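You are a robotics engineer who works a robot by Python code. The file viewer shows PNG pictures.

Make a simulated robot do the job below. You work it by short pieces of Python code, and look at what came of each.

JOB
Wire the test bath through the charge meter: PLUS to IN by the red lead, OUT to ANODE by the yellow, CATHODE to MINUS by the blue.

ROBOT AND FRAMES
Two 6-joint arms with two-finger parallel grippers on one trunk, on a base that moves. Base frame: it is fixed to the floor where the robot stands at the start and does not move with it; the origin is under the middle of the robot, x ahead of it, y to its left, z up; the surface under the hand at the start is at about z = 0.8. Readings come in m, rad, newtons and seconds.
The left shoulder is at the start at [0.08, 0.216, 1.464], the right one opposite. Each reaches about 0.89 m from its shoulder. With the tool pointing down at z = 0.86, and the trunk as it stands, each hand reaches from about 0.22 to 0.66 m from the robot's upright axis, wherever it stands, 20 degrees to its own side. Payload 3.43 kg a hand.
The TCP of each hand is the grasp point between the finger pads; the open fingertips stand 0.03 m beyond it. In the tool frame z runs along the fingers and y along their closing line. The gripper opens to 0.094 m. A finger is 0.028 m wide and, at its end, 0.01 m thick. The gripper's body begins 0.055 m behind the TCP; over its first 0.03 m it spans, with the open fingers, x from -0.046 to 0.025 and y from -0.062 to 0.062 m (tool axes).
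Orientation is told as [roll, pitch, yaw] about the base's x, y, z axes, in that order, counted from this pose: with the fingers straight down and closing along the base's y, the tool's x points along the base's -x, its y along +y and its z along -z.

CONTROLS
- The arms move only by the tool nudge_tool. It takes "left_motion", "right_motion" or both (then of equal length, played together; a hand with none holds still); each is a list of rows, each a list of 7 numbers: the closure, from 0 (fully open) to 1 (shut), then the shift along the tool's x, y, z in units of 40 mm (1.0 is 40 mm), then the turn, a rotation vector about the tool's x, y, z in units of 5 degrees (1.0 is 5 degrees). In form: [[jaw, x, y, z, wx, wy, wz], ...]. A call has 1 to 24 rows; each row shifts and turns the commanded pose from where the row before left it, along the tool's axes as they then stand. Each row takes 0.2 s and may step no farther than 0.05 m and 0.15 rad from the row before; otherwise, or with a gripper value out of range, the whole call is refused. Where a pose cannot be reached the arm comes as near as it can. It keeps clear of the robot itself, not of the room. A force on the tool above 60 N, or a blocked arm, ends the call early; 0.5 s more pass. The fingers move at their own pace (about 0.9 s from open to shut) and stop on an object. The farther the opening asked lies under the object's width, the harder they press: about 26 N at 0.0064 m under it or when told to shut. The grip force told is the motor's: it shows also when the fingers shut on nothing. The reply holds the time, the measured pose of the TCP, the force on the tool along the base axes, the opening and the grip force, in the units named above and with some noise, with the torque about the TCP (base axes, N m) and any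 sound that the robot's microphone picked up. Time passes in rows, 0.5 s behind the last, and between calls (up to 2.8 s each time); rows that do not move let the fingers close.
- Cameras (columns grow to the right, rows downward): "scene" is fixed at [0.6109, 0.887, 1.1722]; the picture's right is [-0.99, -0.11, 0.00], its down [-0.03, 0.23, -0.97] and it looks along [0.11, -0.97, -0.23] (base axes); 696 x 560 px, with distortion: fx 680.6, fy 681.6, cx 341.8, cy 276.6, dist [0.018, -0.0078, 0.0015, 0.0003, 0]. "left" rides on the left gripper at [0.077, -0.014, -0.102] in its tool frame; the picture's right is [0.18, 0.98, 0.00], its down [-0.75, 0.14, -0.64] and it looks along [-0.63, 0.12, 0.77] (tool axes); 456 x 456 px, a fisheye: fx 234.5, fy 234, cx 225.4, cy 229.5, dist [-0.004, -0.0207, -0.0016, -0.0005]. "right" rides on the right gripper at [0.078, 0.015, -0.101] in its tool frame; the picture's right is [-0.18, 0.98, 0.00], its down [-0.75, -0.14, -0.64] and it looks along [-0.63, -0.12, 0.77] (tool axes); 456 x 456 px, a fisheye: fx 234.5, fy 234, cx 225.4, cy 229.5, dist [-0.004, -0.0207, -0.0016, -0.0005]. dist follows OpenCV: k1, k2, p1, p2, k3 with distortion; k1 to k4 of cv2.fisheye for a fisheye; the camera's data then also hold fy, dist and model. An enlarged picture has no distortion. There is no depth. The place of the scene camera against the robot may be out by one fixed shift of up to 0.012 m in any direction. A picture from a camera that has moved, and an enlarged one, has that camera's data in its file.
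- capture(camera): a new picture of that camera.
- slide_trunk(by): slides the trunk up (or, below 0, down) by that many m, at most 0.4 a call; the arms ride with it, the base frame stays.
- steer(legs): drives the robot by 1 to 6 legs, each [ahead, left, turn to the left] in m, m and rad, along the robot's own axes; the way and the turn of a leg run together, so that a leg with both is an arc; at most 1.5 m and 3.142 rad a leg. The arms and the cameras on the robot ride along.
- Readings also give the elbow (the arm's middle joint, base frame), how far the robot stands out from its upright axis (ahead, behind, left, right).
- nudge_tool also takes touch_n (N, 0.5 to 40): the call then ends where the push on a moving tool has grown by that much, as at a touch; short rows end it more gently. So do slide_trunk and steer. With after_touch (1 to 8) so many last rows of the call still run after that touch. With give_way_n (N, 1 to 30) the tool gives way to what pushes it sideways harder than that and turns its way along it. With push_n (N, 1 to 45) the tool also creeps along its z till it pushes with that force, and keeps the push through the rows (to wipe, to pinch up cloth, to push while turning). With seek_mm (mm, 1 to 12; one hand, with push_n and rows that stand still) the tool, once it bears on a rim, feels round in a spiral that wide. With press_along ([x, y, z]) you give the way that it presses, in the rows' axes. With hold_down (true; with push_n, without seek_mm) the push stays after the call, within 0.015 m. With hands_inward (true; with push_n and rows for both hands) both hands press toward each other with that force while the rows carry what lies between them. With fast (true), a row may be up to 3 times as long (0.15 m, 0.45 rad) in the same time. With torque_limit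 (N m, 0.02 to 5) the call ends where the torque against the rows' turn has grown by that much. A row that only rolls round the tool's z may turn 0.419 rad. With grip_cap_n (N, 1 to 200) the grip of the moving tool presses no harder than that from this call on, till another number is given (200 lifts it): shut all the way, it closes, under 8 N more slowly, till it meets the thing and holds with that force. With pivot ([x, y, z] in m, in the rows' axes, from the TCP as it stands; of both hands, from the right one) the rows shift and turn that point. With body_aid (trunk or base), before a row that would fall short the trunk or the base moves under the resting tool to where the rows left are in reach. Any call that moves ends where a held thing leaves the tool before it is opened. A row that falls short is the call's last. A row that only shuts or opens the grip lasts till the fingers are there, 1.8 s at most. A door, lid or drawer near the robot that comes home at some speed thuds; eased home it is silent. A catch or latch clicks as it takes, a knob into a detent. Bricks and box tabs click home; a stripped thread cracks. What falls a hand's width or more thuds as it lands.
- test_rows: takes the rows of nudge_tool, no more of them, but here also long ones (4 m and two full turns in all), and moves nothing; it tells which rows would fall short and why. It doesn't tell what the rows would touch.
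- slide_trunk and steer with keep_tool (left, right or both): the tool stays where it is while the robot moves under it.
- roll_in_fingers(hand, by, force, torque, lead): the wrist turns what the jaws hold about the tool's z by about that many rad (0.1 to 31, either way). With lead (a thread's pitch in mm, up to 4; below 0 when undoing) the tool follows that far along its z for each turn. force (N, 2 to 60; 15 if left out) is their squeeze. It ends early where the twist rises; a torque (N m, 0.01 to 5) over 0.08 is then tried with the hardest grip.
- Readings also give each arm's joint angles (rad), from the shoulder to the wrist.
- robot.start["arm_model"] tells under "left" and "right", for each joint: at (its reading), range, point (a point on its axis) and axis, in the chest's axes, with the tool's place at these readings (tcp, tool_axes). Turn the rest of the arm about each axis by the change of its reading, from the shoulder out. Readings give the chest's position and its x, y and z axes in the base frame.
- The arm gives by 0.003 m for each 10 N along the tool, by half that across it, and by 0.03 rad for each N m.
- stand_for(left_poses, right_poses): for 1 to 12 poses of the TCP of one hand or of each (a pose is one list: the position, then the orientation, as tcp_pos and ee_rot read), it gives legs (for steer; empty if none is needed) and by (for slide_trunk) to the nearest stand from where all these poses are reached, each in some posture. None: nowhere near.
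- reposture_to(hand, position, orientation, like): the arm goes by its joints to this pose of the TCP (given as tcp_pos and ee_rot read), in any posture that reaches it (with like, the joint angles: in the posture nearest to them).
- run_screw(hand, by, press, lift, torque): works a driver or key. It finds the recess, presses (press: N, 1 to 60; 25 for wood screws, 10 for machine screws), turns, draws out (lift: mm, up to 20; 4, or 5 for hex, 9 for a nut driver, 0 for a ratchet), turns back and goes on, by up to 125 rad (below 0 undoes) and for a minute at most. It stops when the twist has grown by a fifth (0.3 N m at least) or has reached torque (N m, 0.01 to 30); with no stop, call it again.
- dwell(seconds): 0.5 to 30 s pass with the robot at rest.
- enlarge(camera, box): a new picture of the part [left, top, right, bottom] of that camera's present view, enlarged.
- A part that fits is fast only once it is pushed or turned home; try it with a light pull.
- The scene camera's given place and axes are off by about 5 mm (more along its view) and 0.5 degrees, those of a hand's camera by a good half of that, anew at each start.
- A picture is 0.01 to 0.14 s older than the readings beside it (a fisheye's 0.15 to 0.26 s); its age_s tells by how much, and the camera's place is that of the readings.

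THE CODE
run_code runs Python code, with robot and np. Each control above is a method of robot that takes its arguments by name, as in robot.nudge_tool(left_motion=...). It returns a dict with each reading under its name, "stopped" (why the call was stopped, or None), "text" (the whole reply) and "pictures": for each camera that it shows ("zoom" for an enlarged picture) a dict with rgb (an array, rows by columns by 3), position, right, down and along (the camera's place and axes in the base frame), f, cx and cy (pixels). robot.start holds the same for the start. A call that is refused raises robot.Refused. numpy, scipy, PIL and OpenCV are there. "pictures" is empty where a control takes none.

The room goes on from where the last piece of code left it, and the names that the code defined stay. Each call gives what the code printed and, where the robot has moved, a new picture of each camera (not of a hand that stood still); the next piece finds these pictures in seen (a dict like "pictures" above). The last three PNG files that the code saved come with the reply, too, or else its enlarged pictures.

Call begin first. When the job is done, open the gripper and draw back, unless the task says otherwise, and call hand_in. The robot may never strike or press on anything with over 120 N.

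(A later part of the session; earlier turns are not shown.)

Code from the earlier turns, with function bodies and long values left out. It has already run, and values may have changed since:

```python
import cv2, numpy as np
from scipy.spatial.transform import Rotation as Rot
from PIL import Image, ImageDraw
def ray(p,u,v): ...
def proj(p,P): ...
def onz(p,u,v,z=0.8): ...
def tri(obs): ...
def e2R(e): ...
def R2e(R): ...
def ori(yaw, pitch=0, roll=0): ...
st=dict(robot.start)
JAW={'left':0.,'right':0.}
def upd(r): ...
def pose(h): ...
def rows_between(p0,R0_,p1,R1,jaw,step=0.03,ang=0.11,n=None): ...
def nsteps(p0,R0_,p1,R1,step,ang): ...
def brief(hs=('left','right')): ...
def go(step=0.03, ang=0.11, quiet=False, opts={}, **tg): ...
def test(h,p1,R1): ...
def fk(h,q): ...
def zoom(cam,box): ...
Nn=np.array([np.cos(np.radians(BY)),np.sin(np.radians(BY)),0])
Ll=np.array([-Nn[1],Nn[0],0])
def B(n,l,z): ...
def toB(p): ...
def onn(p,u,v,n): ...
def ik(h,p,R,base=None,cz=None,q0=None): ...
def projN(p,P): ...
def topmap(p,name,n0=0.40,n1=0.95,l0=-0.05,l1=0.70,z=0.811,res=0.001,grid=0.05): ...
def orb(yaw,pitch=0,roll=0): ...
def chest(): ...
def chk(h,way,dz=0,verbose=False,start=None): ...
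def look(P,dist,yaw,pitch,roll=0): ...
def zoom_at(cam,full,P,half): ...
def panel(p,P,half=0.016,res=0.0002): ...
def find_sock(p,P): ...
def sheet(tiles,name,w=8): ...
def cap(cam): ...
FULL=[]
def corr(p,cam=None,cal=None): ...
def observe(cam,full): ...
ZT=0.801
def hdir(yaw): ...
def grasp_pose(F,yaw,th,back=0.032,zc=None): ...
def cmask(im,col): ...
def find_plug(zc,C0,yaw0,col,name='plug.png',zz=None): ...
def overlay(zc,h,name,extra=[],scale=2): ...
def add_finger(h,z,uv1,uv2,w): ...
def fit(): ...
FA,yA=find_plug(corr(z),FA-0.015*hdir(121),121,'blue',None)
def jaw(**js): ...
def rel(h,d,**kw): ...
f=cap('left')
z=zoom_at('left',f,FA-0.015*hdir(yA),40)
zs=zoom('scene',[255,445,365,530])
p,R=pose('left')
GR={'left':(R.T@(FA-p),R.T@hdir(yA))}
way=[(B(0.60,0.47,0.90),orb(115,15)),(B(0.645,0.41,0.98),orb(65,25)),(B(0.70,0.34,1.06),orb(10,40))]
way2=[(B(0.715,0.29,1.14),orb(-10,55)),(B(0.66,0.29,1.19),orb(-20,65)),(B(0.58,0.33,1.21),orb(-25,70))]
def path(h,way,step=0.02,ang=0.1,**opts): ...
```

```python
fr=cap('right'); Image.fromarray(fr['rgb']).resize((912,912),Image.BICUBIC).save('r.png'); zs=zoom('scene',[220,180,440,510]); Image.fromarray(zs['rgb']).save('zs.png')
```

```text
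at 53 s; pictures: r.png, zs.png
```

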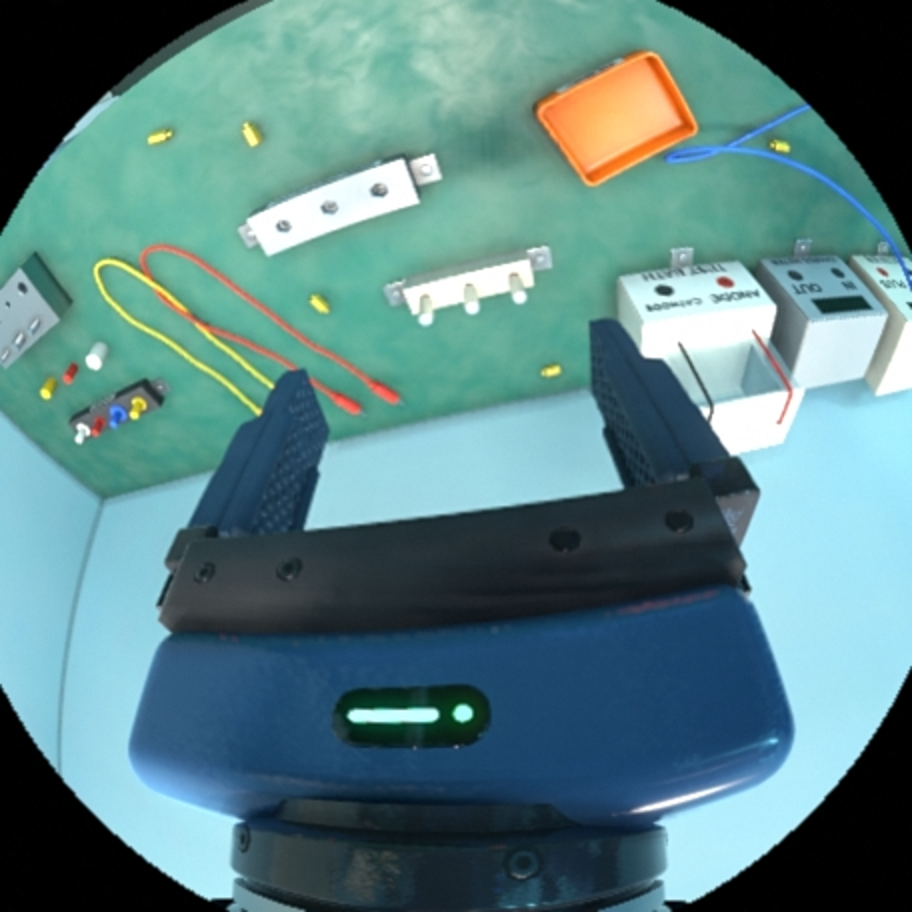

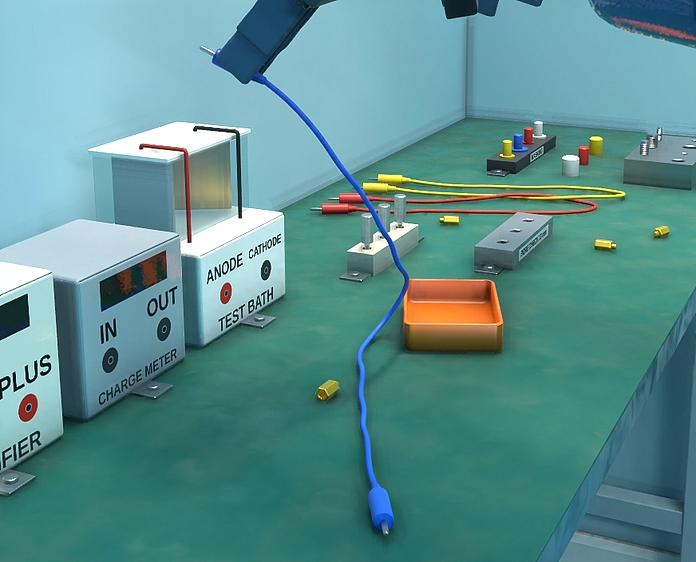

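```python
way=[(B(0.68,0.34,1.11),orb(10,50)),(B(0.60,0.38,1.12),orb(20,55)),(B(0.56,0.43,1.09),orb(30,50))]
if chk('left',way,verbose=True): r=path('left',way)
fr=cap('right'); Image.fromarray(fr['rgb']).resize((912,912),Image.BICUBIC).save('r.png')
```

```text
left [0.68 0.34 1.11] err 0 margin 0.55 [-0.71  0.22  0.    1.87 -0.64 -1.46  0.74] elbow [0.301  0.5042 1.1184]
left [0.6  0.38 1.12] err 0 margin 0.4 [-0.85  0.04  0.    2.08 -0.87 -1.61  0.92] elbow [0.2489 0.5394 1.1039]
left [0.56 0.43 1.09] err 0 margin 0.28 [-0.83 -0.07  0.    2.14 -0.86 -1.73  1.04] elbow [0.2232 0.5687 1.1004]
left p [0.673  0.215  1.0901] e [  0.2 -50.2  10.3] F [-0.3, -0.7, -1.1] M [-0.01, -0.02, 0.01] w 0.0109 g 26.1 q [-0.833, -0.063, 0.0, 2.138, -0.864, -1.735, 1.045]
t 55.8 stopped None base [0.2487, 0.296, -0.343] chest [0.2506, 0.2949, 1.4642]
at [0.5604 0.4303 1.0901]
at 56 s; pictures: scene, left, r.png
```

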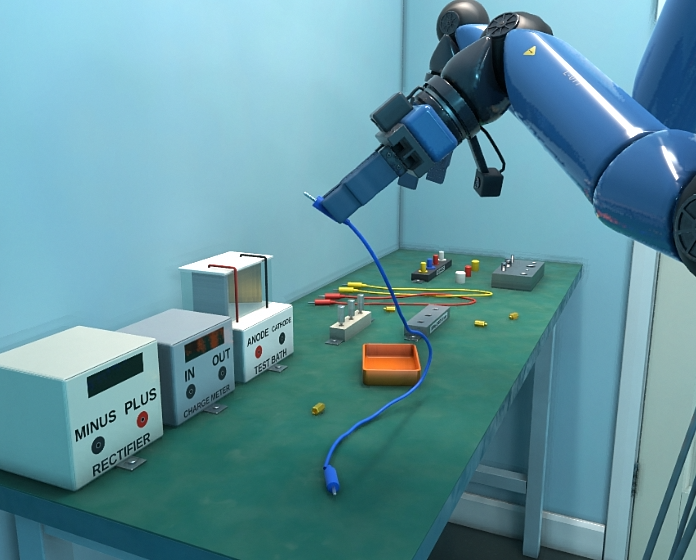

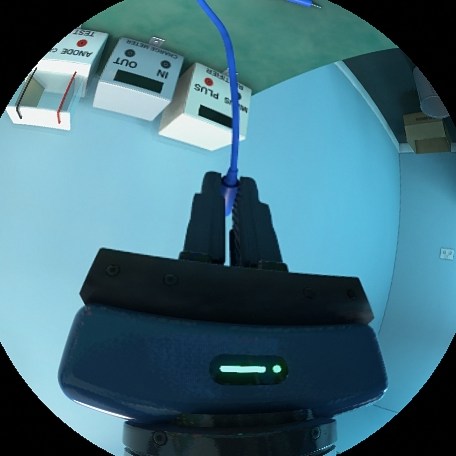

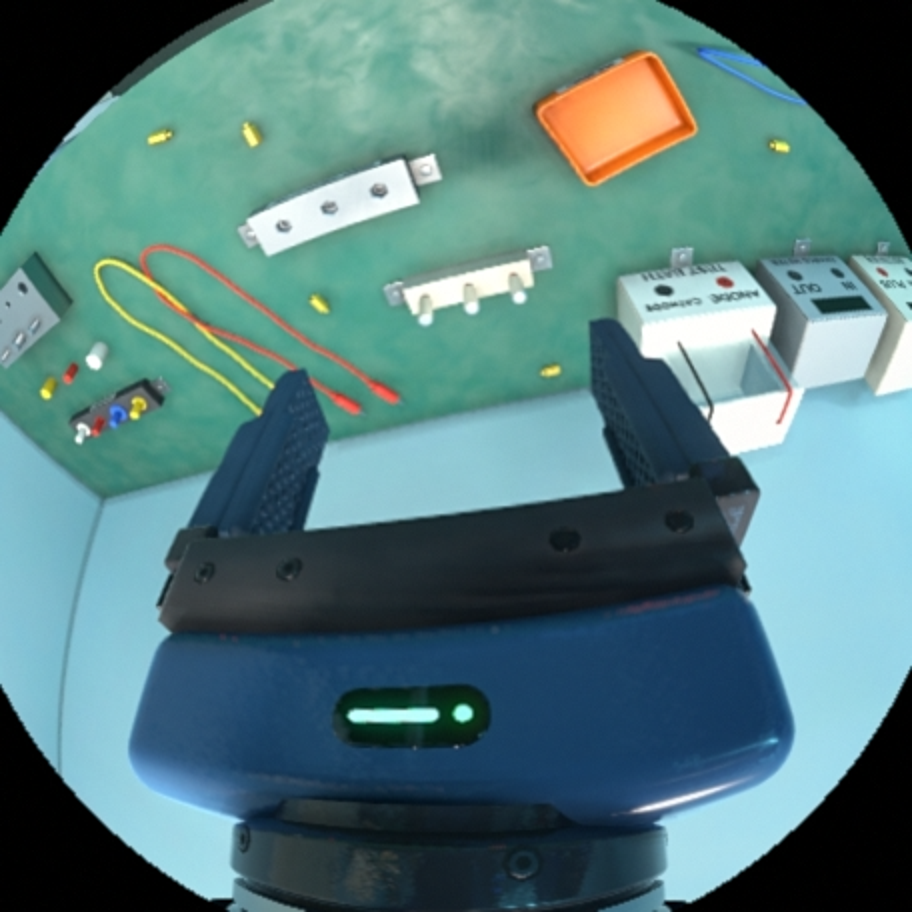

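```python
pA,RA=grasp_pose(B(0.635,0.585,0),55,15,back=0.033)
way=[(B(0.585,0.50,0.99),orb(45,35)),(pA+[0,0,0.04],RA)]
if chk('left',way,verbose=True): r=path('left',way)
```

```text
left [0.585 0.5   0.99 ] err 0 margin 0.29 [-0.52 -0.06  0.    1.93 -0.59 -1.66  1.18] elbow [0.2276 0.5709 1.1005]
left [0.6194 0.5627 0.8746] err 0 margin 0.41 [-0.16  0.07  0.    1.52 -0.24 -1.47  1.13] elbow [0.2748 0.5689 1.1054]
left p [0.7723 0.3206 0.8737] e [  0.2 -14.7  35.2] F [-0.5, -0.8, -0.1] M [-0.03, 0.0, 0.0] w 0.0109 g 26.1 q [-0.161, 0.065, 0.0, 1.522, -0.232, -1.475, 1.122]
t 62.6 stopped None base [0.2488, 0.296, -0.343] chest [0.2512, 0.2946, 1.4642]
at [0.618  0.5633 0.8737]
at 63 s; pictures: scene, left
```

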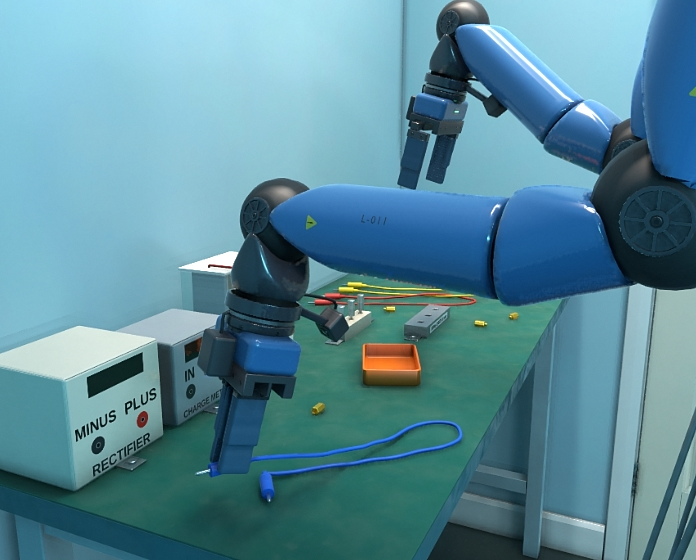

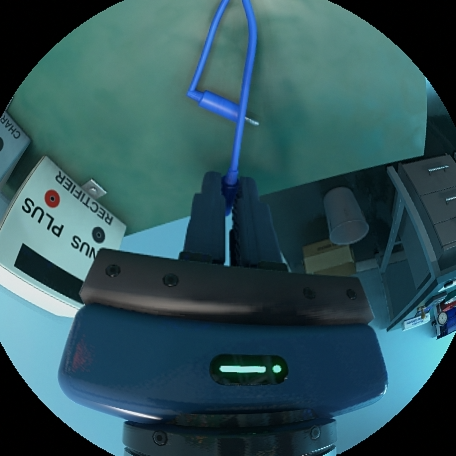

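```python
f=cap('left'); topmap(corr(f),'m0.png',n0=0.40,n1=0.82,l0=0.2,l1=0.66,z=0.805,res=0.0006)
S1=cap('scene'); topmap(corr(S1),'m1.png',n0=0.40,n1=0.82,l0=0.2,l1=0.66,z=0.805,res=0.0006)
```

```text
at 63 s; pictures: m0.png, m1.png
```

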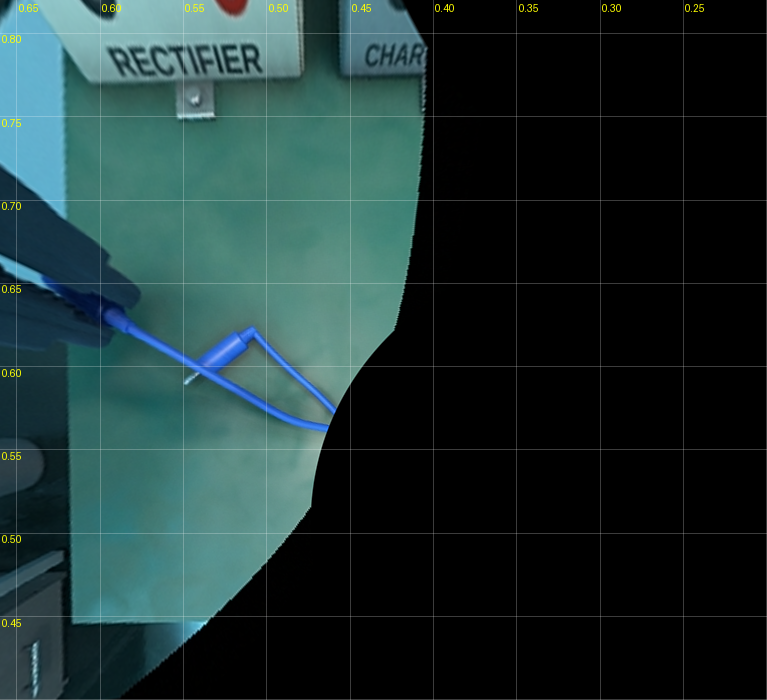

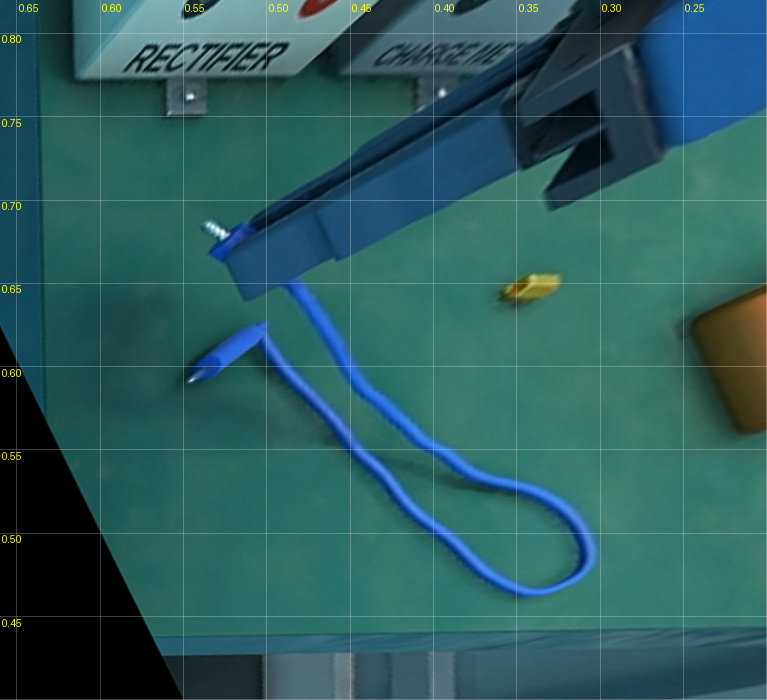

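```python
pA,RA=grasp_pose(B(0.695,0.585,0),70,15,back=0.033)
way=[(pA+[0,0,0.04],RA),(pA+[0,0,0.012],RA)]
if chk('left',way,verbose=True): r=path('left',way,step=0.015)
S1=cap('scene'); f=cap('left'); topmap(corr(f),'m0.png',n0=0.40,n1=0.82,l0=0.2,l1=0.66,z=0.805,res=0.0008)
```

```text
left [0.6857 0.5594 0.8746] err 0 margin 0.54 [-0.16  0.3   0.    1.2  -0.26 -1.46  1.4 ] elbow [0.3565 0.5569 1.1295]
left [0.6857 0.5594 0.8466] err 0 margin 0.65 [-0.16  0.32  0.    1.08 -0.26 -1.36  1.42] elbow [0.3637 0.5558 1.1328]
left p [0.8359 0.2928 0.8468] e [  0.1 -15.2  49.8] F [0.7, -0.1, 0.9] M [0.02, 0.01, 0.03] w 0.0109 g 26.1 q [-0.157, 0.33, 0.0, 1.08, -0.264, -1.367, 1.415]
t 64.4 stopped None base [0.2487, 0.296, -0.343] chest [0.2509, 0.2945, 1.4642]
at [0.6873 0.5586 0.8468]
at 64 s; pictures: scene, left, m0.png
```

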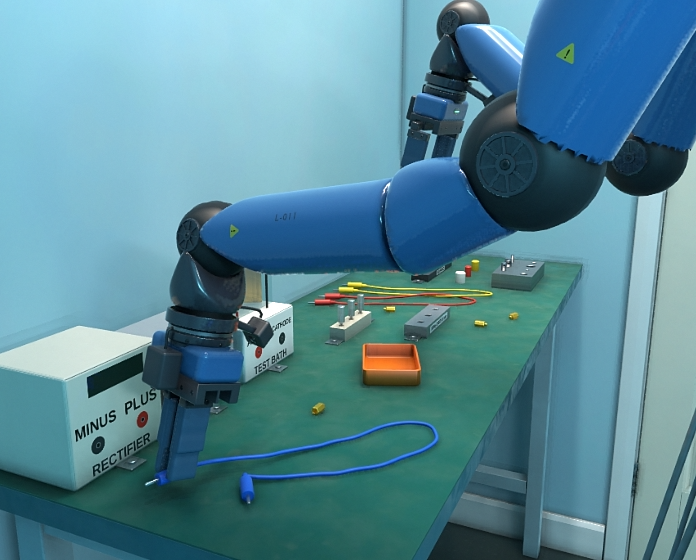

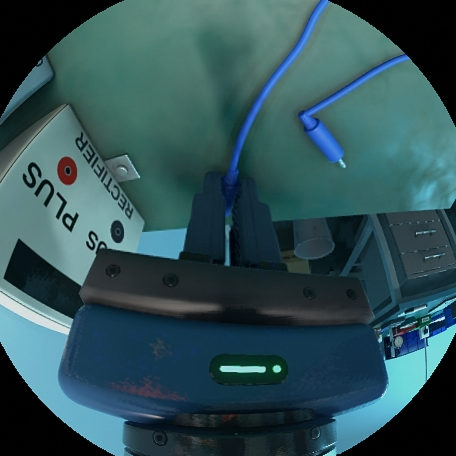

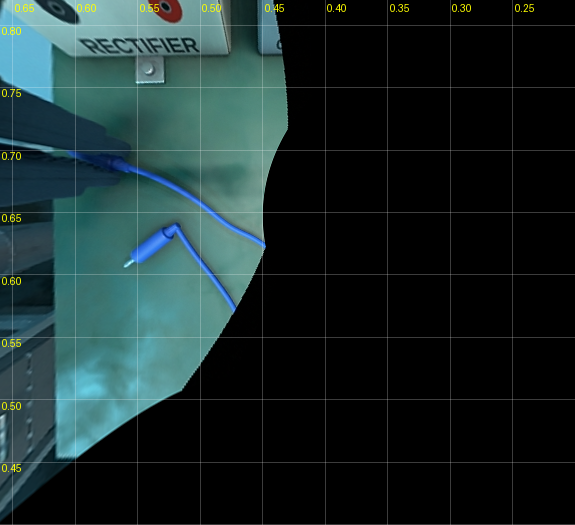

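```python
def corner_z(h):
    p,R=pose(h); return (p+0.03*R[:,2]+0.014*R[:,0])[2]
go(left=(pA+[0,0,0.0005],RA),step=0.004); print(corner_z('left'))
jaw(left=0.68)
pg,Rg=grasp_pose(B(0.615,0.552,0),128,15)
way=[(pA+[0,0,0.07],RA),(pg+[0,0,0.06],Rg)]
if chk('left',way): path('left',way)
upd(robot.dwell(seconds=0.5)); f=cap('left'); z=zoom_at('left',f,B(0.625,0.54,0.807),55)
FB,yB=find_plug(corr(z),B(0.625,0.54,0),128,'blue')
```

```text
left p [0.8333 0.2937 0.8377] e [ -0.2 -14.7  50.6] F [-0.8, -0.6, 0.0] M [-0.03, -0.03, -0.02] w 0.0109 g 26.1 q [-0.155, 0.332, 0.0, 1.047, -0.258, -1.332, 1.431]
t 65.5 stopped None base [0.2488, 0.296, -0.343] chest [0.2506, 0.2946, 1.4642]
0.805132832366572
left p [0.8335 0.2936 0.8372] e [ -0.1 -14.7  50.6] F [0.7, -0.1, -0.1] M [0.02, 0.02, 0.02] w 0.0297 g 0.0 q [-0.155, 0.332, 0.0, 1.044, -0.258, -1.33, 1.431]
t 66.2 stopped None base [0.2488, 0.296, -0.343] chest [0.2507, 0.2945, 1.4642]
left p [0.7732 0.2864 0.8899] e [ -0.5 -15.1 108.2] F [0.2, 0.0, -0.1] M [0.0, 0.04, -0.03] w 0.0297 g 0.1 q [-0.202, 0.291, 0.0, 1.278, -0.18, -1.763, 2.412]
t 69.7 stopped None base [0.2488, 0.296, -0.343] chest [0.2508, 0.2945, 1.4642]
at [0.6305 0.5314 0.8899]
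blue centre [0.6246 0.5393 0.807 ] yaw 127.9 len 38.2 wid 12.2
at 70 s; pictures: scene, left, plug.png
```

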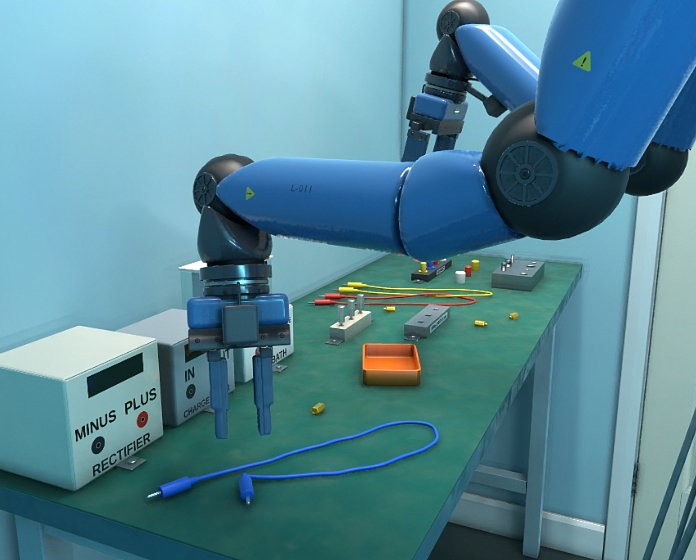

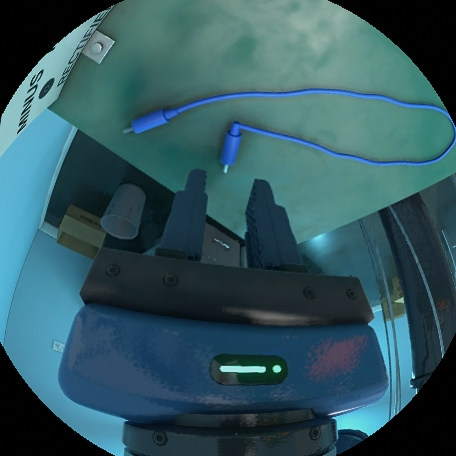

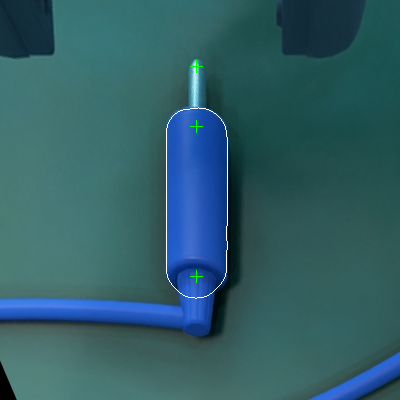

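```python
def fine(h,p,R,tol=0.0007,n=3):
    for i in range(n):
        upd(robot.dwell(seconds=0.5)); pc,Rc=pose(h)
        if np.linalg.norm(pc-p)<tol and np.linalg.norm(Rot.from_matrix(Rc.T@R).as_rotvec())<0.01: break
        go(**{h:(p,R)},quiet=True)
def pick(h,F,yaw,th=15,back=0.033):
    pg,Rg=grasp_pose(F,yaw,th,back=back)
    go(**{h:(pg+[0,0,0.02],Rg)},quiet=True); fine(h,pg+[0,0,0.012],Rg,tol=0.001)
    p,R=pose(h); rows=rows_between(p,R,p+[0,0,-0.018],R,JAW[h],step=0.002)
    up=list(R.T@np.array([0,0,0.0008])/0.04)
    r=upd(robot.nudge_tool(**{h+'_motion':rows},touch_n=2.5)); print('touch:',r['stopped'] is not None,'corner z',round(corner_z(h),4),st[h+'_force'])
    if corner_z(h)>ZT+0.003: print('EARLY TOUCH'); return False
    upd(robot.nudge_tool(**{h+'_motion':[[JAW[h]]+up+[0,0,0]]})); 
    jaw(**{h:1.0}); print('corner z',round(corner_z(h),4))
    p,R=pose(h); Fl=np.array(F); t=R.T@(Fl-p); t[1]=0; d=R.T@hdir(yaw); d[1]=0; GR[h]=(t,d/np.linalg.norm(d)); print(GR[h]); return True
def place(h,F,yaw,th=15,op=0.68):
    pg,Rg=grasp_pose(F,yaw,th,back=0.033)
    go(**{h:(pg+[0,0,0.012],Rg)},quiet=True,step=0.015)
    p,R=pose(h); rows=rows_between(p,R,p+[0,0,-0.018],R,JAW[h],step=0.002)
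    r=upd(robot.nudge_tool(**{h+'_motion':rows},touch_n=2.5)); print('touch:',r['stopped'] is not None,'corner z',round(corner_z(h),4))
    upd(robot.nudge_tool(**{h+'_motion':[[JAW[h]]+list(R.T@np.array([0,0,0.0008])/0.04)+[0,0,0]]})); jaw(**{h:op})
    rel(h,[0,0,0.06],quiet=True,step=0.015)
if pick('left',FB,yB):
    rel('left',[0,0,0.015],quiet=True,step=0.01)
    pB,RB=grasp_pose(B(0.59,0.59,0),70,15,back=0.033); path('left',[(pB+[0,0,0.015],RB)],step=0.012)
```

```text
touch: True corner z 0.8003 [-0.4, 0.0, 0.1]
left p [0.7728 0.2845 0.833 ] e [  0.2 -15.1 108.1] F [-0.9, -0.7, -0.2] M [0.0, 0.04, 0.01] w 0.0111 g 25.7 q [-0.204, 0.339, 0.0, 1.023, -0.168, -1.564, 2.447]
t 77.8 stopped None base [0.2488, 0.296, -0.343] chest [0.2507, 0.2945, 1.4642]
corner z 0.8004
(array([-0.0189,  0.    ,  0.032 ]), array([-0.9656,  0.    ,  0.26  ]))
left p [0.7391 0.3339 0.8493] e [ -0.1 -15.1  50.3] F [-0.1, 0.3, -0.4] M [-0.02, 0.06, -0.03] w 0.0111 g 26.2 q [-0.185, 0.009, 0.0, 1.511, -0.258, -1.477, 1.419]
t 81.3 stopped None base [0.2487, 0.296, -0.343] chest [0.2504, 0.2948, 1.4642]
at [0.5823 0.5645 0.8493]
at 81 s; pictures: scene, left
```

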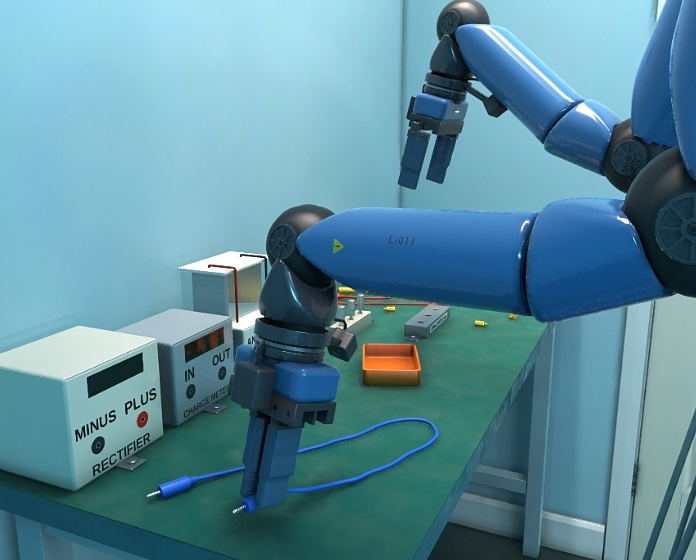

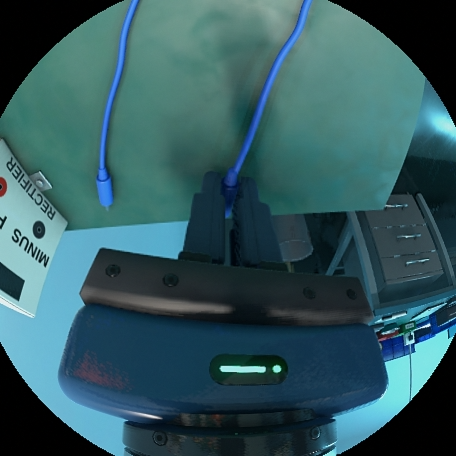

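```python
place('left',B(0.59,0.59,0),70)
way=[(B(0.60,0.64,0.93),orb(30,20)),(B(0.62,0.70,1.05),orb(0,35))]
if chk('left',way): path('left',way,step=0.03)
viewsR=[look(B(.78,.24,.85),0.13,0,40),look(B(.78,.24,.85),0.12,-25,50),look(B(.78,.30,.85),0.12,25,30),look(B(.78,.39,.85),0.10,5,50,15),look(B(.78,.39,.85),0.11,-20,30,-15),look(B(.78,.47,.85),0.13,25,55),look(B(.78,.32,.85),0.16,0,20)]
print(chk('right',viewsR,verbose=True))
```

```text
touch: True corner z 0.8
left p [0.7368 0.3331 0.834 ] e [  0.1 -15.1  49.8] F [1.2, 0.5, -0.6] M [0.0, 0.02, 0.01] w 0.0301 g 0.2 q [-0.19, 0.012, 0.0, 1.459, -0.26, -1.428, 1.431]
t 85.3 stopped None base [0.2488, 0.2959, -0.343] chest [0.2507, 0.2945, 1.4642]
left p [0.8195 0.4473 1.0513] e [ -0.3 -34.7 -19.5] F [-0.2, -0.2, -0.7] M [0.03, 0.0, 0.02] w 0.0301 g 0.0 q [0.393, -0.054, 0.0, 2.131, 0.225, -1.51, -0.344]
t 89.9 stopped None base [0.2487, 0.2959, -0.343] chest [0.2504, 0.2945, 1.4642]
at [0.6195 0.6985 1.0513]
right [0.6964 0.24   0.9496] err 0 margin 0.16 [-0.26  0.01  0.    1.69 -0.2  -1.03  0.3 ] elbow [0.2559 0.1572 1.1023]
right [0.6967 0.2788 0.9271] err 0 margin 0.92 [-0.52  0.11  0.    1.43 -0.79 -1.09  1.18] elbow [0.2821 0.1851 1.108 ]
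right [0.7256 0.2746 0.9539] err 0 margin 0.78 [-0.19  0.19  0.    1.55  0.12 -1.23 -0.25] elbow [0.3198 0.1677 1.1155]
right [0.7051 0.3668 0.9121] err 0 margin 0.99 [-0.47  0.07  0.    1.4  -0.24 -0.6   0.65] elbow [0.2737 0.176  1.1057]
right [0.7367 0.432  0.942 ] err 0 margin 0.6 [-0.68  0.72  0.    0.63 -0.6  -1.33  1.11] elbow [0.4232 0.3175 1.2172]
right [0.6835 0.425  0.9246] err 0 margin 0.74 [-0.58  0.07  0.    1.41 -0.23 -0.54  0.29] elbow [0.2697 0.1816 1.1056]
right [0.7253 0.32   1.0004] err 0 margin 0.47 [-0.37  0.34  0.    1.52 -0.13 -1.54  0.36] elbow [0.3627 0.2044 1.1355]
True
at 90 s; pictures: scene, left
```

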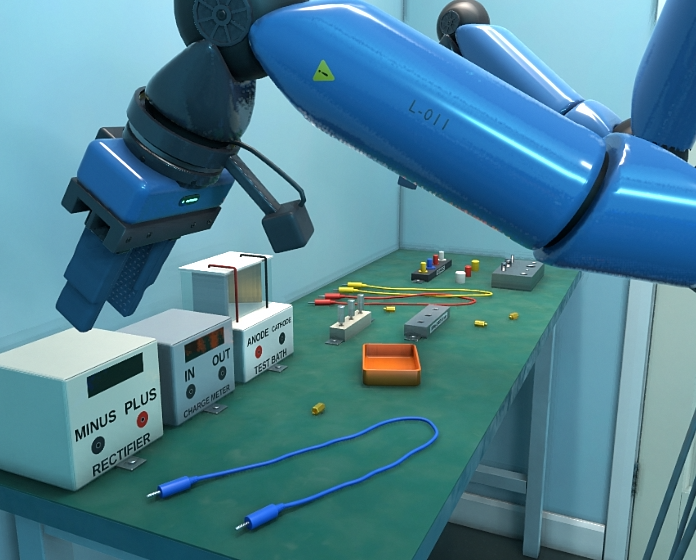

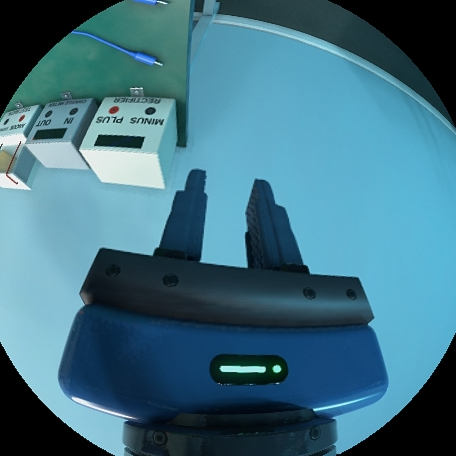

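```python
BOXES={'rect':((0.777,0.478,0.8),(0.90,0.613,0.921)),'meter':((0.779,0.328,0.8),(0.89,0.458,0.908)),'bath':((0.781,0.168,0.8),(0.90,0.31,0.88)),'tank':((0.795,0.168,0.88),(0.90,0.31,0.975)),'wall':((0.925,-1,0),(1.2,1.5,2.5)),'tray':((0.56,0.10,0.8),(0.685,0.25,0.83)),'pins':((0.73,-0.055,0.8),(0.77,0.125,0.865)),'bore':((0.62,-0.15,0.8),(0.665,0.05,0.83))}
def boxpts(lo,hi,n=5):
    g=np.stack(np.meshgrid(*[np.linspace(a,b,n) for a,b in zip(lo,hi)]),-1).reshape(-1,3); return g
def gpts(h,w):
    s=-1 if h=='left' else 1
    return np.vstack([boxpts((-.014,w/2,0),(.014,w/2+.01,.03),3),boxpts((-.014,-w/2-.01,0),(.014,-w/2,.03),3),boxpts((-.014,w/2,-.055),(.014,w/2+.015,0),3),boxpts((-.014,-w/2-.015,-.055),(.014,-w/2,0),3),boxpts((-.025,-.062,-.11),(.025,.062,-.055)),boxpts((-.046,-.02,-.095),(-.025,.02,-.055)),boxpts((.06,s*.014-.02,-.125),(.10,s*.014+.02,-.088),3),boxpts((-.04,-.04,-.24),(.04,.04,-.11),4)])
def clear(h,p,R,w=None):
    w=st[h+'_width'] if w is None else w; G=np.array(p)+gpts(h,w)@R.T; G=np.stack([G@Nn,G@Ll,G[:,2]],-1); out={}
    for k,(lo,hi) in BOXES.items():
        d=np.maximum(np.array(lo)-G,G-np.array(hi)); out[k]=np.min(np.where((d>0).any(1),np.linalg.norm(np.maximum(d,0),axis=1),d.max(1)))
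    k=min(out,key=out.get); return k,round(float(out[k]),4),round(float(G[:,2].min()-ZT),4)
viewsR[4]=look(B(.78,.39,.85),0.14,-20,35,-10)
for v in viewsR: print(clear('right',*v))
```

```text
('meter', 0.067, 0.1166)
('meter', 0.0331, 0.0961)
('tank', 0.0207, 0.1199)
('meter', 0.0383, 0.0674)
('rect', 0.0259, 0.1199)
('meter', 0.0433, 0.0921)
('tank', 0.0463, 0.1664)
at 90 s; pictures: none, as the robot has not moved
```

```python
tiles=[]
go(right=(B(0.64,0.16,1.02),orb(0,30)),quiet=True)
for p,R in viewsR:
    p0,R0_=pose('right'); go(right=((p0+p)/2+B(-0.02,0,0.01),R0_@Rot.from_rotvec(Rot.from_matrix(R0_.T@R).as_rotvec()/2).as_matrix()),quiet=True)
    go(right=(p,R),quiet=True); upd(robot.dwell(seconds=0.5)); f=cap('right'); FULL.append(f); observe('right',f)
fit()
go(right=(B(0.63,0.20,0.93),orb(0,20),0.66),quiet=True); upd(robot.dwell(seconds=0.5)); f=cap('right')
p,R=pose('right'); z2=zoom_at('right',f,p+R[:,2]*0.02,60); overlay(corr(z2),'right','ov.png')
```

```text
OFF right 0.0048 0.004
49, -0.0617, 1.0198]
right_ee_rot: [0.0, -0.523, -0.342]
right_force: [0.8, 0.6, 0.6]
right_moment: [0.04, -0.02, 0.0]
right_width: 0.0938
right_grasp_force: 0.0
right_joint angles: [-0.049, -0.066, 0.0, 2.063, -0.026, -1.473, 0.049]
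right_elbow: [0.2667, 0.0593, 1.0991]
right joints allow a turn about the tool's z of: [2.967, -2.967]
trunk travel left (down, up): [-0.795, 0.045]
robot x, y, heading: [0.2487, 0.296, -0.343]
stands out: [0.527, 0.412, 0.384, 0.369]
chest position: [0.2506, 0.2943, 1.4642]
chest axes: [[0.9432, -0.3321, -0.0002], [0.3321, 0.9432, 0.0002], [0.0001, -0.0003, 1.0]]
OFF right 0.0053 0.006
03, -0.033, 0.9934]
right_ee_rot: [-0.002, -0.614, -0.347]
right_force: [0.1, -0.5, 1.0]
right_moment: [-0.03, 0.0, 0.02]
right_width: 0.0938
right_grasp_force: 0.1
right_joint angles: [-0.159, -0.087, 0.0, 1.969, -0.099, -1.278, 0.166]
right_elbow: [0.2618, 0.0618, 1.0986]
right joints allow a turn about the tool's z of: [2.793, -3.142]
trunk travel left (down, up): [-0.795, 0.045]
robot x, y, heading: [0.2488, 0.296, -0.343]
stands out: [0.542, 0.412, 0.384, 0.369]
chest position: [0.2507, 0.2946, 1.4642]
chest axes: [[0.9432, -0.3321, -0.0002], [0.3321, 0.9432, 0.0], [0.0002, -0.0001, 1.0]]
right IN [-3.5 -0.5]; right OUT [-1.6 -0.6]; right ANODE [ 0.7 -0.7]; right CATHODE [ 2.3 -0.8]; 
right OUT [-3.1 -2. ]; right ANODE [-0.6 -2.1]; right CATHODE [ 1.2 -2.1]; 
right PLUS [-5.8 -1.6]; right IN [-3.6 -1.8]; right OUT [-2.1 -2. ]; right ANODE [-0.2 -2.2]; right CATHODE [ 1.1 -2.3]; 
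right PLUS [-2.1 -1.5]; right IN [ 0.8 -1.5]; right OUT [ 2.9 -1.7]; right ANODE [ 5.6 -1.8]; 
right PLUS [-2.5 -3.6]; right IN [-1.1 -3.7]; right OUT [ 0.  -3.8]; right ANODE [ 1.2 -4. ]; right CATHODE [ 2.  -4.2]; 
right MINUS [-3.4 -2. ]; right PLUS [-1.6 -2.2]; right IN [ 0.5 -2.4]; right OUT [ 2.2 -2.6]; 
right PLUS [-2.4 -3.6]; right IN [-1.1 -3.7]; right OUT [-0.  -3.8]; right ANODE [ 1.2 -3.8]; right CATHODE [ 2.1 -3.9]; 
n0,slope,z [ 0.7796 -0.0163  0.8362] sd [0.0003 0.0018 0.0005 0.0004 0.0003 0.0003 0.0003 0.0004 0.0005]
MINUS [0.7767 0.5771 0.8362]
PLUS [0.7778 0.5112 0.8362]
IN [0.7792 0.4255 0.8362]
OUT [0.7803 0.3595 0.8362]
ANODE [0.7818 0.2708 0.8362]
CATHODE [0.7828 0.2048 0.8362]
left [ 0.0011 -0.0027 -0.0029 -0.0046 -0.0007  0.0036]
right [ 0.      0.0005 -0.0068  0.001  -0.0048 -0.0046]
scene [-0.0013 -0.0014 -0.0049  0.003   0.0026  0.0002]
res(sigma) [0.1 0.1 0.3 0.2 0.2 0.1 0.6 0.4 0.6 0.4 0.5 1.1 0.7 1.2 0.5 0.6 0.9 0.9
 1.1 1.4 1.5 1.7 2.  1.  0.7 0.4 0.9 0.8 0.8 0.9 1.  0.3 0.7 1.5 1.6 1.7
 1.4 1.8 2.1 2.1 1.5 1.  0.7 0.8 0.8 0.9 1.1 1.1 0.4 1.1 1.5 1.5 1.5 1.2
 1.  0.5 0.4 0.7 0.6 0.9 0.9 0.7 0.5 0.5 0.5 0.7] [ 0.2878  0.0216 -0.7623 -1.7246]
at 114 s; pictures: scene, right, ov.png
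```

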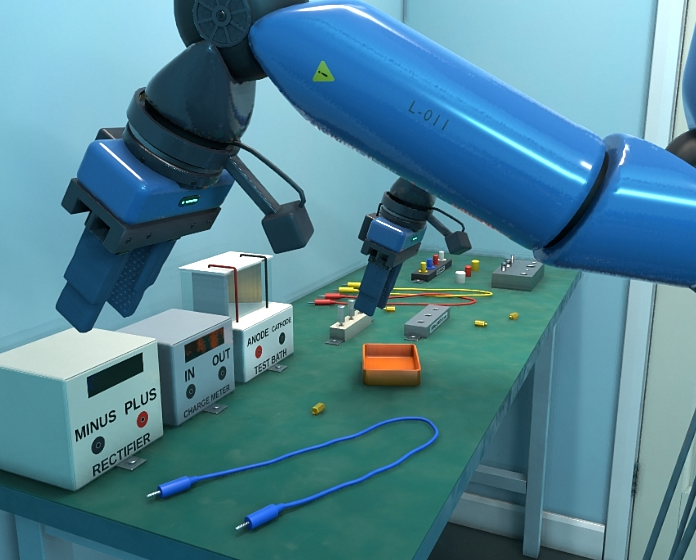

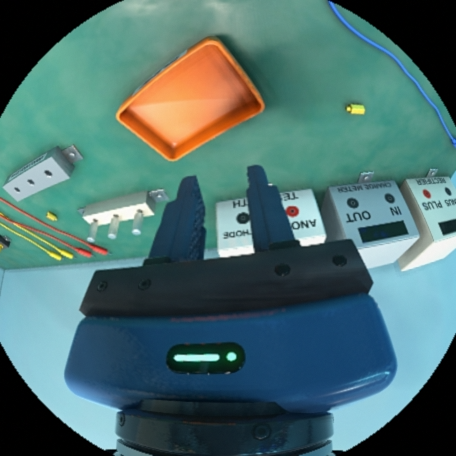

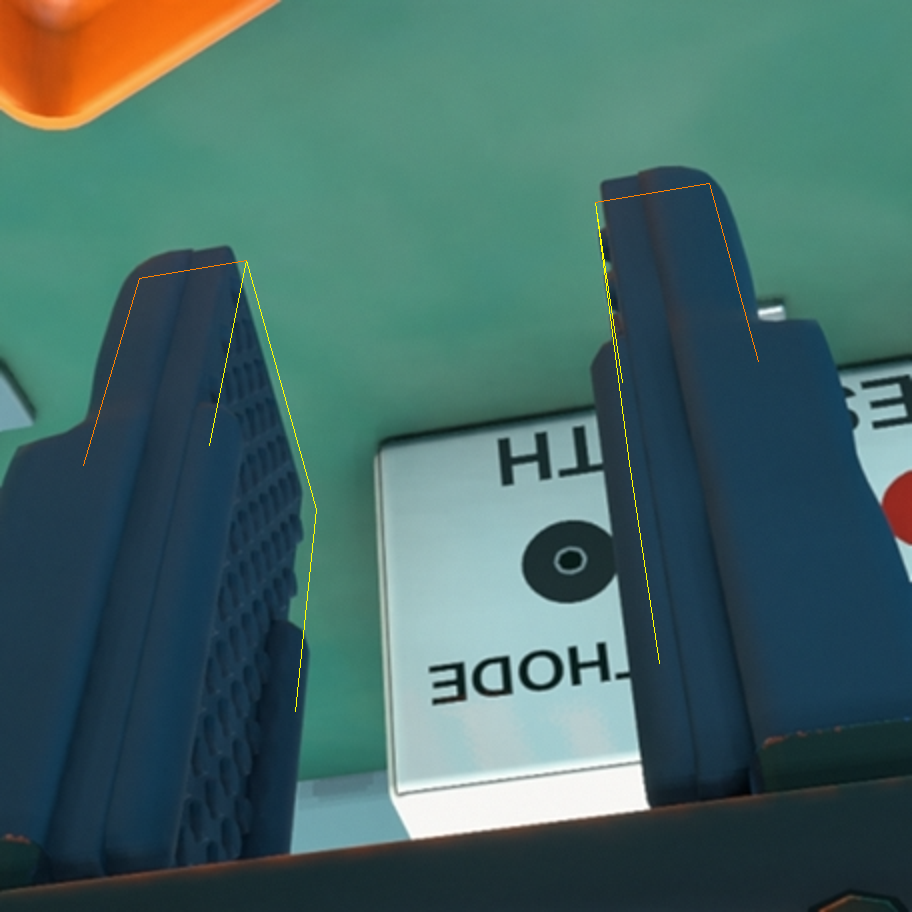

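```python
add_finger('right',z2,(232/2-.5,247/2-.5),(602/2-.5,182/2-.5),st['right_width']); fit()
def go(step=0.03,ang=0.11,quiet=False,opts={},**tg):
    T={}
    for h,t in tg.items():
        p0,R0_=pose(h); p1=p0 if t[0] is None else np.array(t[0],float); R1_=R0_ if t[1] is None else t[1]
        if len(t)>2: JAW[h]=t[2]
        T[h]=(p0,R0_,p1,R1_)
    n=max(nsteps(*T[h],step,ang) for h in T)
    rows={h:rows_between(*T[h],JAW[h],n=n) for h in T}
    for i in range(0,n,24):
        r=upd(robot.nudge_tool(**{h+'_motion':rows[h][i:i+24] for h in T},**opts))
        if r['stopped']: print('STOP',r['stopped']); break
    if not quiet: brief(tuple(T))
    for ln in r['text'].split('\n'):
        if 'reach' in ln or 'sound' in ln or 'heard' in ln: print(ln)
    for h in T:
        p,R=pose(h); ep=np.linalg.norm(p-T[h][2]); er=np.linalg.norm(Rot.from_matrix(R.T@T[h][3]).as_rotvec())
        if ep>0.007 or er>0.04: print('OFF',h,round(ep,4),round(er,3))
    return r
wl=[(B(0.62,0.60,1.15),orb(0,50))]; wr=[(B(0.62,0.14,1.15),orb(0,50))]
if chk('left',wl) and chk('right',wr):
    go(left=wl[0],right=wr[0])
    r=upd(robot.steer(legs=[[0.0,-0.48,0],[0.045,0,0]])); brief(); print(toB(st['chest position']),st['stands out'])
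```

```text
n0,slope,z [ 0.7797 -0.0171  0.8369] sd [0.0003 0.0018 0.0005 0.0004 0.0003 0.0003 0.0003 0.0003 0.0004]
MINUS [0.7767 0.577  0.8369]
PLUS [0.7778 0.5112 0.8369]
IN [0.7793 0.4255 0.8369]
OUT [0.7804 0.3595 0.8369]
ANODE [0.782  0.2708 0.8369]
CATHODE [0.7831 0.2048 0.8369]
left [ 0.0008 -0.0028 -0.0032 -0.005  -0.0012  0.0029]
right [-0.0012  0.0005 -0.0075  0.0013 -0.0022 -0.005 ]
scene [-0.0011 -0.0021 -0.0049  0.0025  0.0025  0.0003]
res(sigma) [0.1 0.  0.3 0.2 0.2 0.1 0.5 0.3 0.6 0.3 0.4 1.1 0.7 1.2 0.5 0.6 0.9 0.9
 1.1 1.4 1.5 1.7 2.1 1.  0.7 0.4 1.  0.8 0.8 1.  1.  0.6 0.9 1.6 1.7 1.7
 1.4 1.8 2.1 2.1 1.4 1.  0.8 0.8 0.8 0.8 1.  1.  0.4 1.  1.4 1.4 1.3 1.1
 1.  0.6 0.6 0.6 0.6 0.9 0.9 0.6 0.4 0.4 0.5 0.7] [-0.8068 -2.3163 -0.0092  2.2823]
left p [0.7874 0.358  1.1485] e [  0.5 -50.2 -19.9] F [-0.1, 0.0, -0.3] M [-0.02, 0.0, 0.02] w 0.0301 g 0.1 q [0.093, -0.147, 0.0, 2.428, 0.07, -1.407, -0.077]
right p [ 0.63   -0.077   1.1535] e [ -0.6 -49.9 -19.8] F [-0.4, -0.3, 0.6] M [0.0, 0.01, 0.01] w 0.0316 g 0.0 q [0.021, -0.147, 0.0, 2.454, 0.0, -1.436, -0.01]
t 116.4 stopped None base [0.2487, 0.296, -0.343] chest [0.2508, 0.2939, 1.4643]
left p [ 0.6679 -0.1233  1.1461] e [  0.5 -50.1 -20.3] F [-0.6, -0.5, -0.7] M [-0.01, 0.03, 0.01] w 0.0301 g 0.0 q [0.093, -0.147, 0.0, 2.429, 0.072, -1.408, -0.077]
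right p [ 0.5083 -0.5572  1.1529] e [ -0.5 -49.8 -20.1] F [0.2, -0.4, 0.3] M [-0.03, 0.03, -0.01] w 0.0316 g 0.0 q [0.021, -0.145, 0.0, 2.454, 0.0, -1.436, -0.009]
t 121.0 stopped None base [0.1283, -0.1827, -0.342] chest [0.1318, -0.1848, 1.4622]
[ 0.1866 -0.1292  1.4622] [0.519, 0.398, 0.347, 0.343]
at 121 s; pictures: scene, right, left
```

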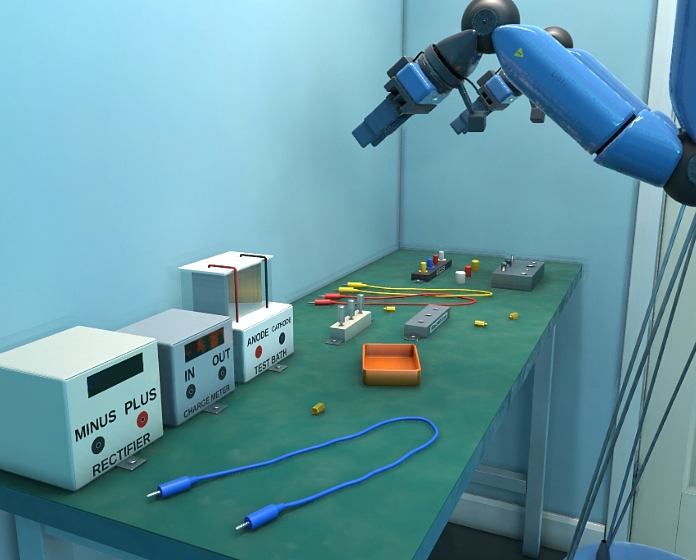

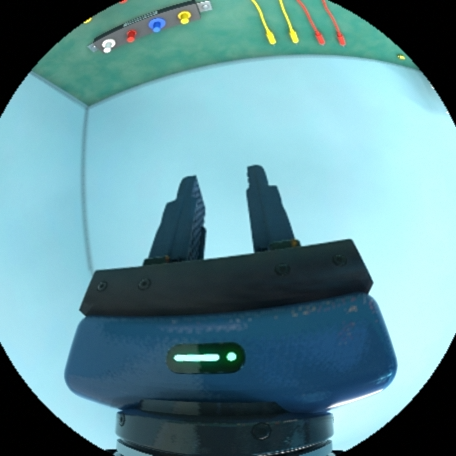

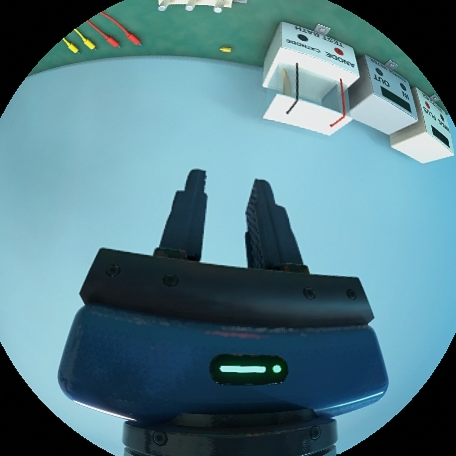

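```python
upd(robot.slide_trunk(by=-0.09)); brief()
BOXES['mask']=((0.738,-0.56,0.8),(0.785,-0.33,0.86)); BOXES['caps']=((0.66,-0.54,0.8),(0.695,-0.37,0.83)); BOXES['block']=((0.5,-0.56,0.8),(0.615,-0.36,0.86))
way=[(B(0.78,-0.23,0.97),orb(15,8))]
if chk('right',way,verbose=True): path('right',way,step=0.03)
upd(robot.dwell(seconds=0.5)); f=cap('right'); topmap(corr(f),'m0.png',n0=0.52,n1=0.94,l0=-0.42,l1=0.0,z=0.804,res=0.0006)
z=zoom_at('right',f,B(0.67,-0.245,0.805),40); Image.fromarray(z['rgb']).save('z.png')
```

```text
left p [ 0.6644 -0.1218  1.0582] e [  0.5 -50.2 -20.3] F [-1.1, -0.1, 0.4] M [0.0, 0.0, 0.03] w 0.0301 g 0.1 q [0.093, -0.145, 0.0, 2.429, 0.07, -1.41, -0.077]
right p [ 0.5058 -0.5565  1.0633] e [ -0.6 -50.  -20. ] F [-0.3, 0.1, -0.2] M [0.02, -0.02, -0.01] w 0.0316 g 0.0 q [0.021, -0.145, 0.0, 2.454, 0.0, -1.438, -0.01]
t 122.6 stopped None base [0.1279, -0.1824, -0.342] chest [0.1275, -0.1841, 1.3734]
right [ 0.78 -0.23  0.97] err 0 margin 0.13 [-0.22  0.48  0.    1.54  0.01 -1.88 -0.04] elbow [ 0.4572 -0.3025  1.0688]
right p [ 0.6547 -0.4832  0.971 ] e [-0.1 -7.8 -4.6] F [0.6, 0.3, 0.2] M [-0.02, -0.04, 0.03] w 0.0316 g 0.0 q [-0.211, 0.48, 0.0, 1.543, 0.003, -1.888, -0.047]
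t 124.8 stopped None base [0.1279, -0.1824, -0.342] chest [0.1273, -0.1841, 1.3734]
at [ 0.7797 -0.2329  0.971 ]
at 125 s; pictures: scene, right, left, m0.png, z.png
```

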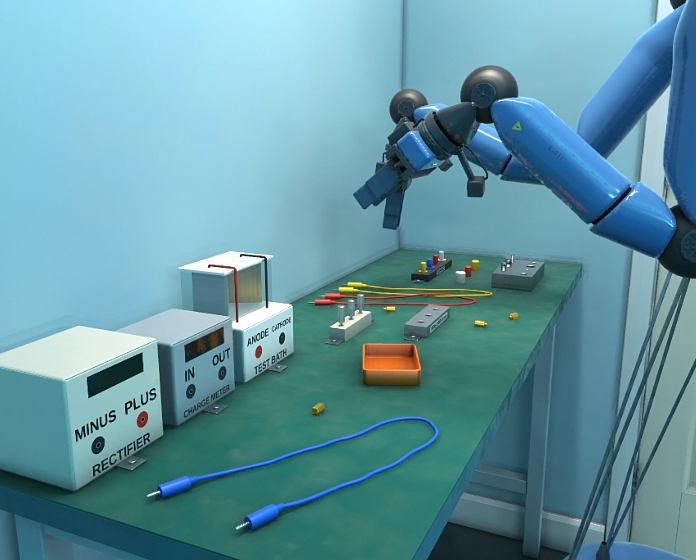

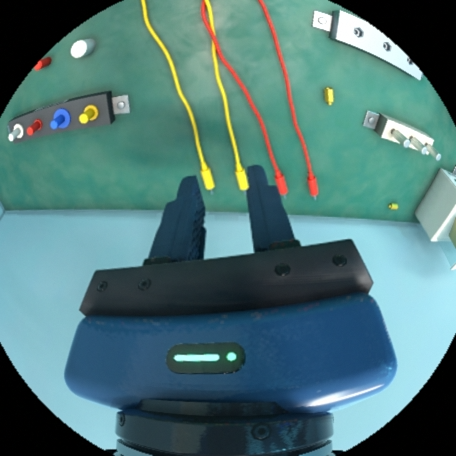

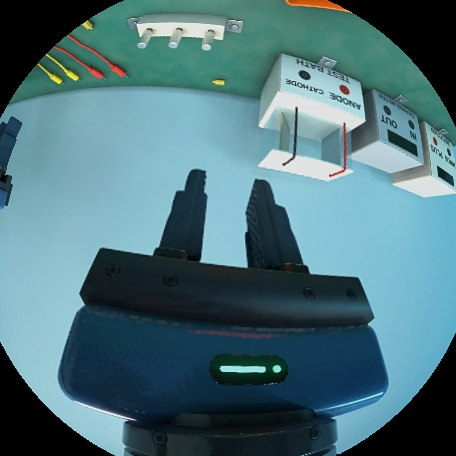

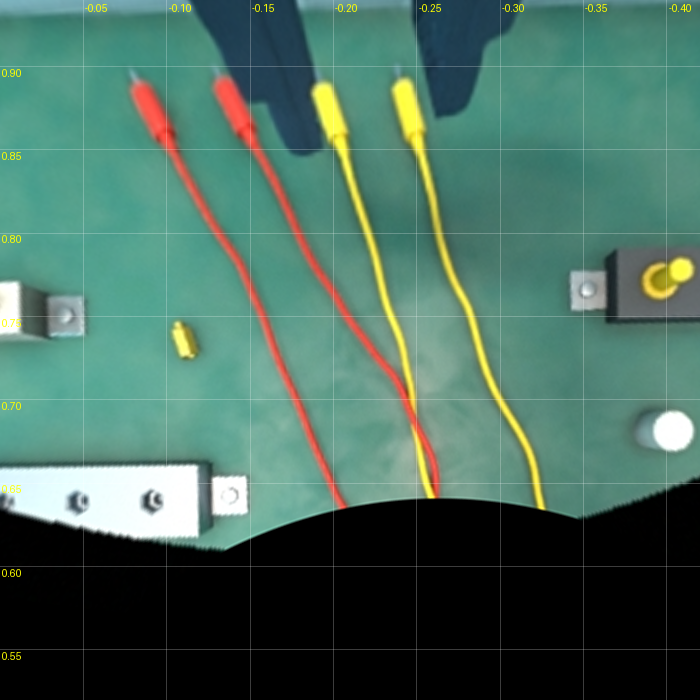

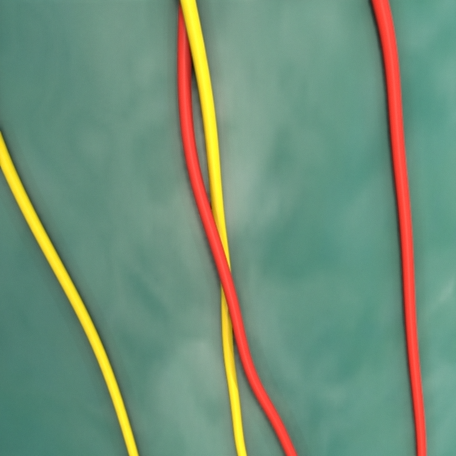

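```python
def sight(h,C0,yaw,col,hgt=0.06,th=15,op=0.68,name='plug.png'):
    pg,Rg=grasp_pose(np.array(C0)+0.015*hdir(yaw),yaw,th,back=0.033)
    print('clear',clear(h,pg,Rg,0.03))
    p0,R0_=pose(h); way=[(pg+[0,0,hgt],Rg)]
    if not chk(h,way+[(pg,Rg)]): raise Exception('reach')
    JAW[h]=op; path(h,way,step=0.025); upd(robot.dwell(seconds=0.5))
    f=cap(h); C=np.array(C0,float); C[2]=0.807; z=zoom_at(h,f,C,55)
    return find_plug(corr(z),C,yaw,col,name)
F,y=sight('right',B(0.873,-0.245,0),14,'yellow')
```

```text
clear ('wall', 0.0297, 0.001)
right p [ 0.7281 -0.5243  0.8937] e [  0.  -14.7  -6.1] F [-0.6, 0.1, -1.1] M [0.01, 0.01, 0.0] w 0.0296 g 0.1 q [-0.152, 0.602, 0.0, 1.079, 0.023, -1.424, -0.086]
t 126.7 stopped None base [0.1279, -0.1824, -0.342] chest [0.1288, -0.1833, 1.3734]
at [ 0.8627 -0.2467  0.8937]
yellow centre [ 0.869  -0.2447  0.807 ] yaw 15.6 len 38.2 wid 12.5
at 127 s; pictures: scene, right, plug.png
```

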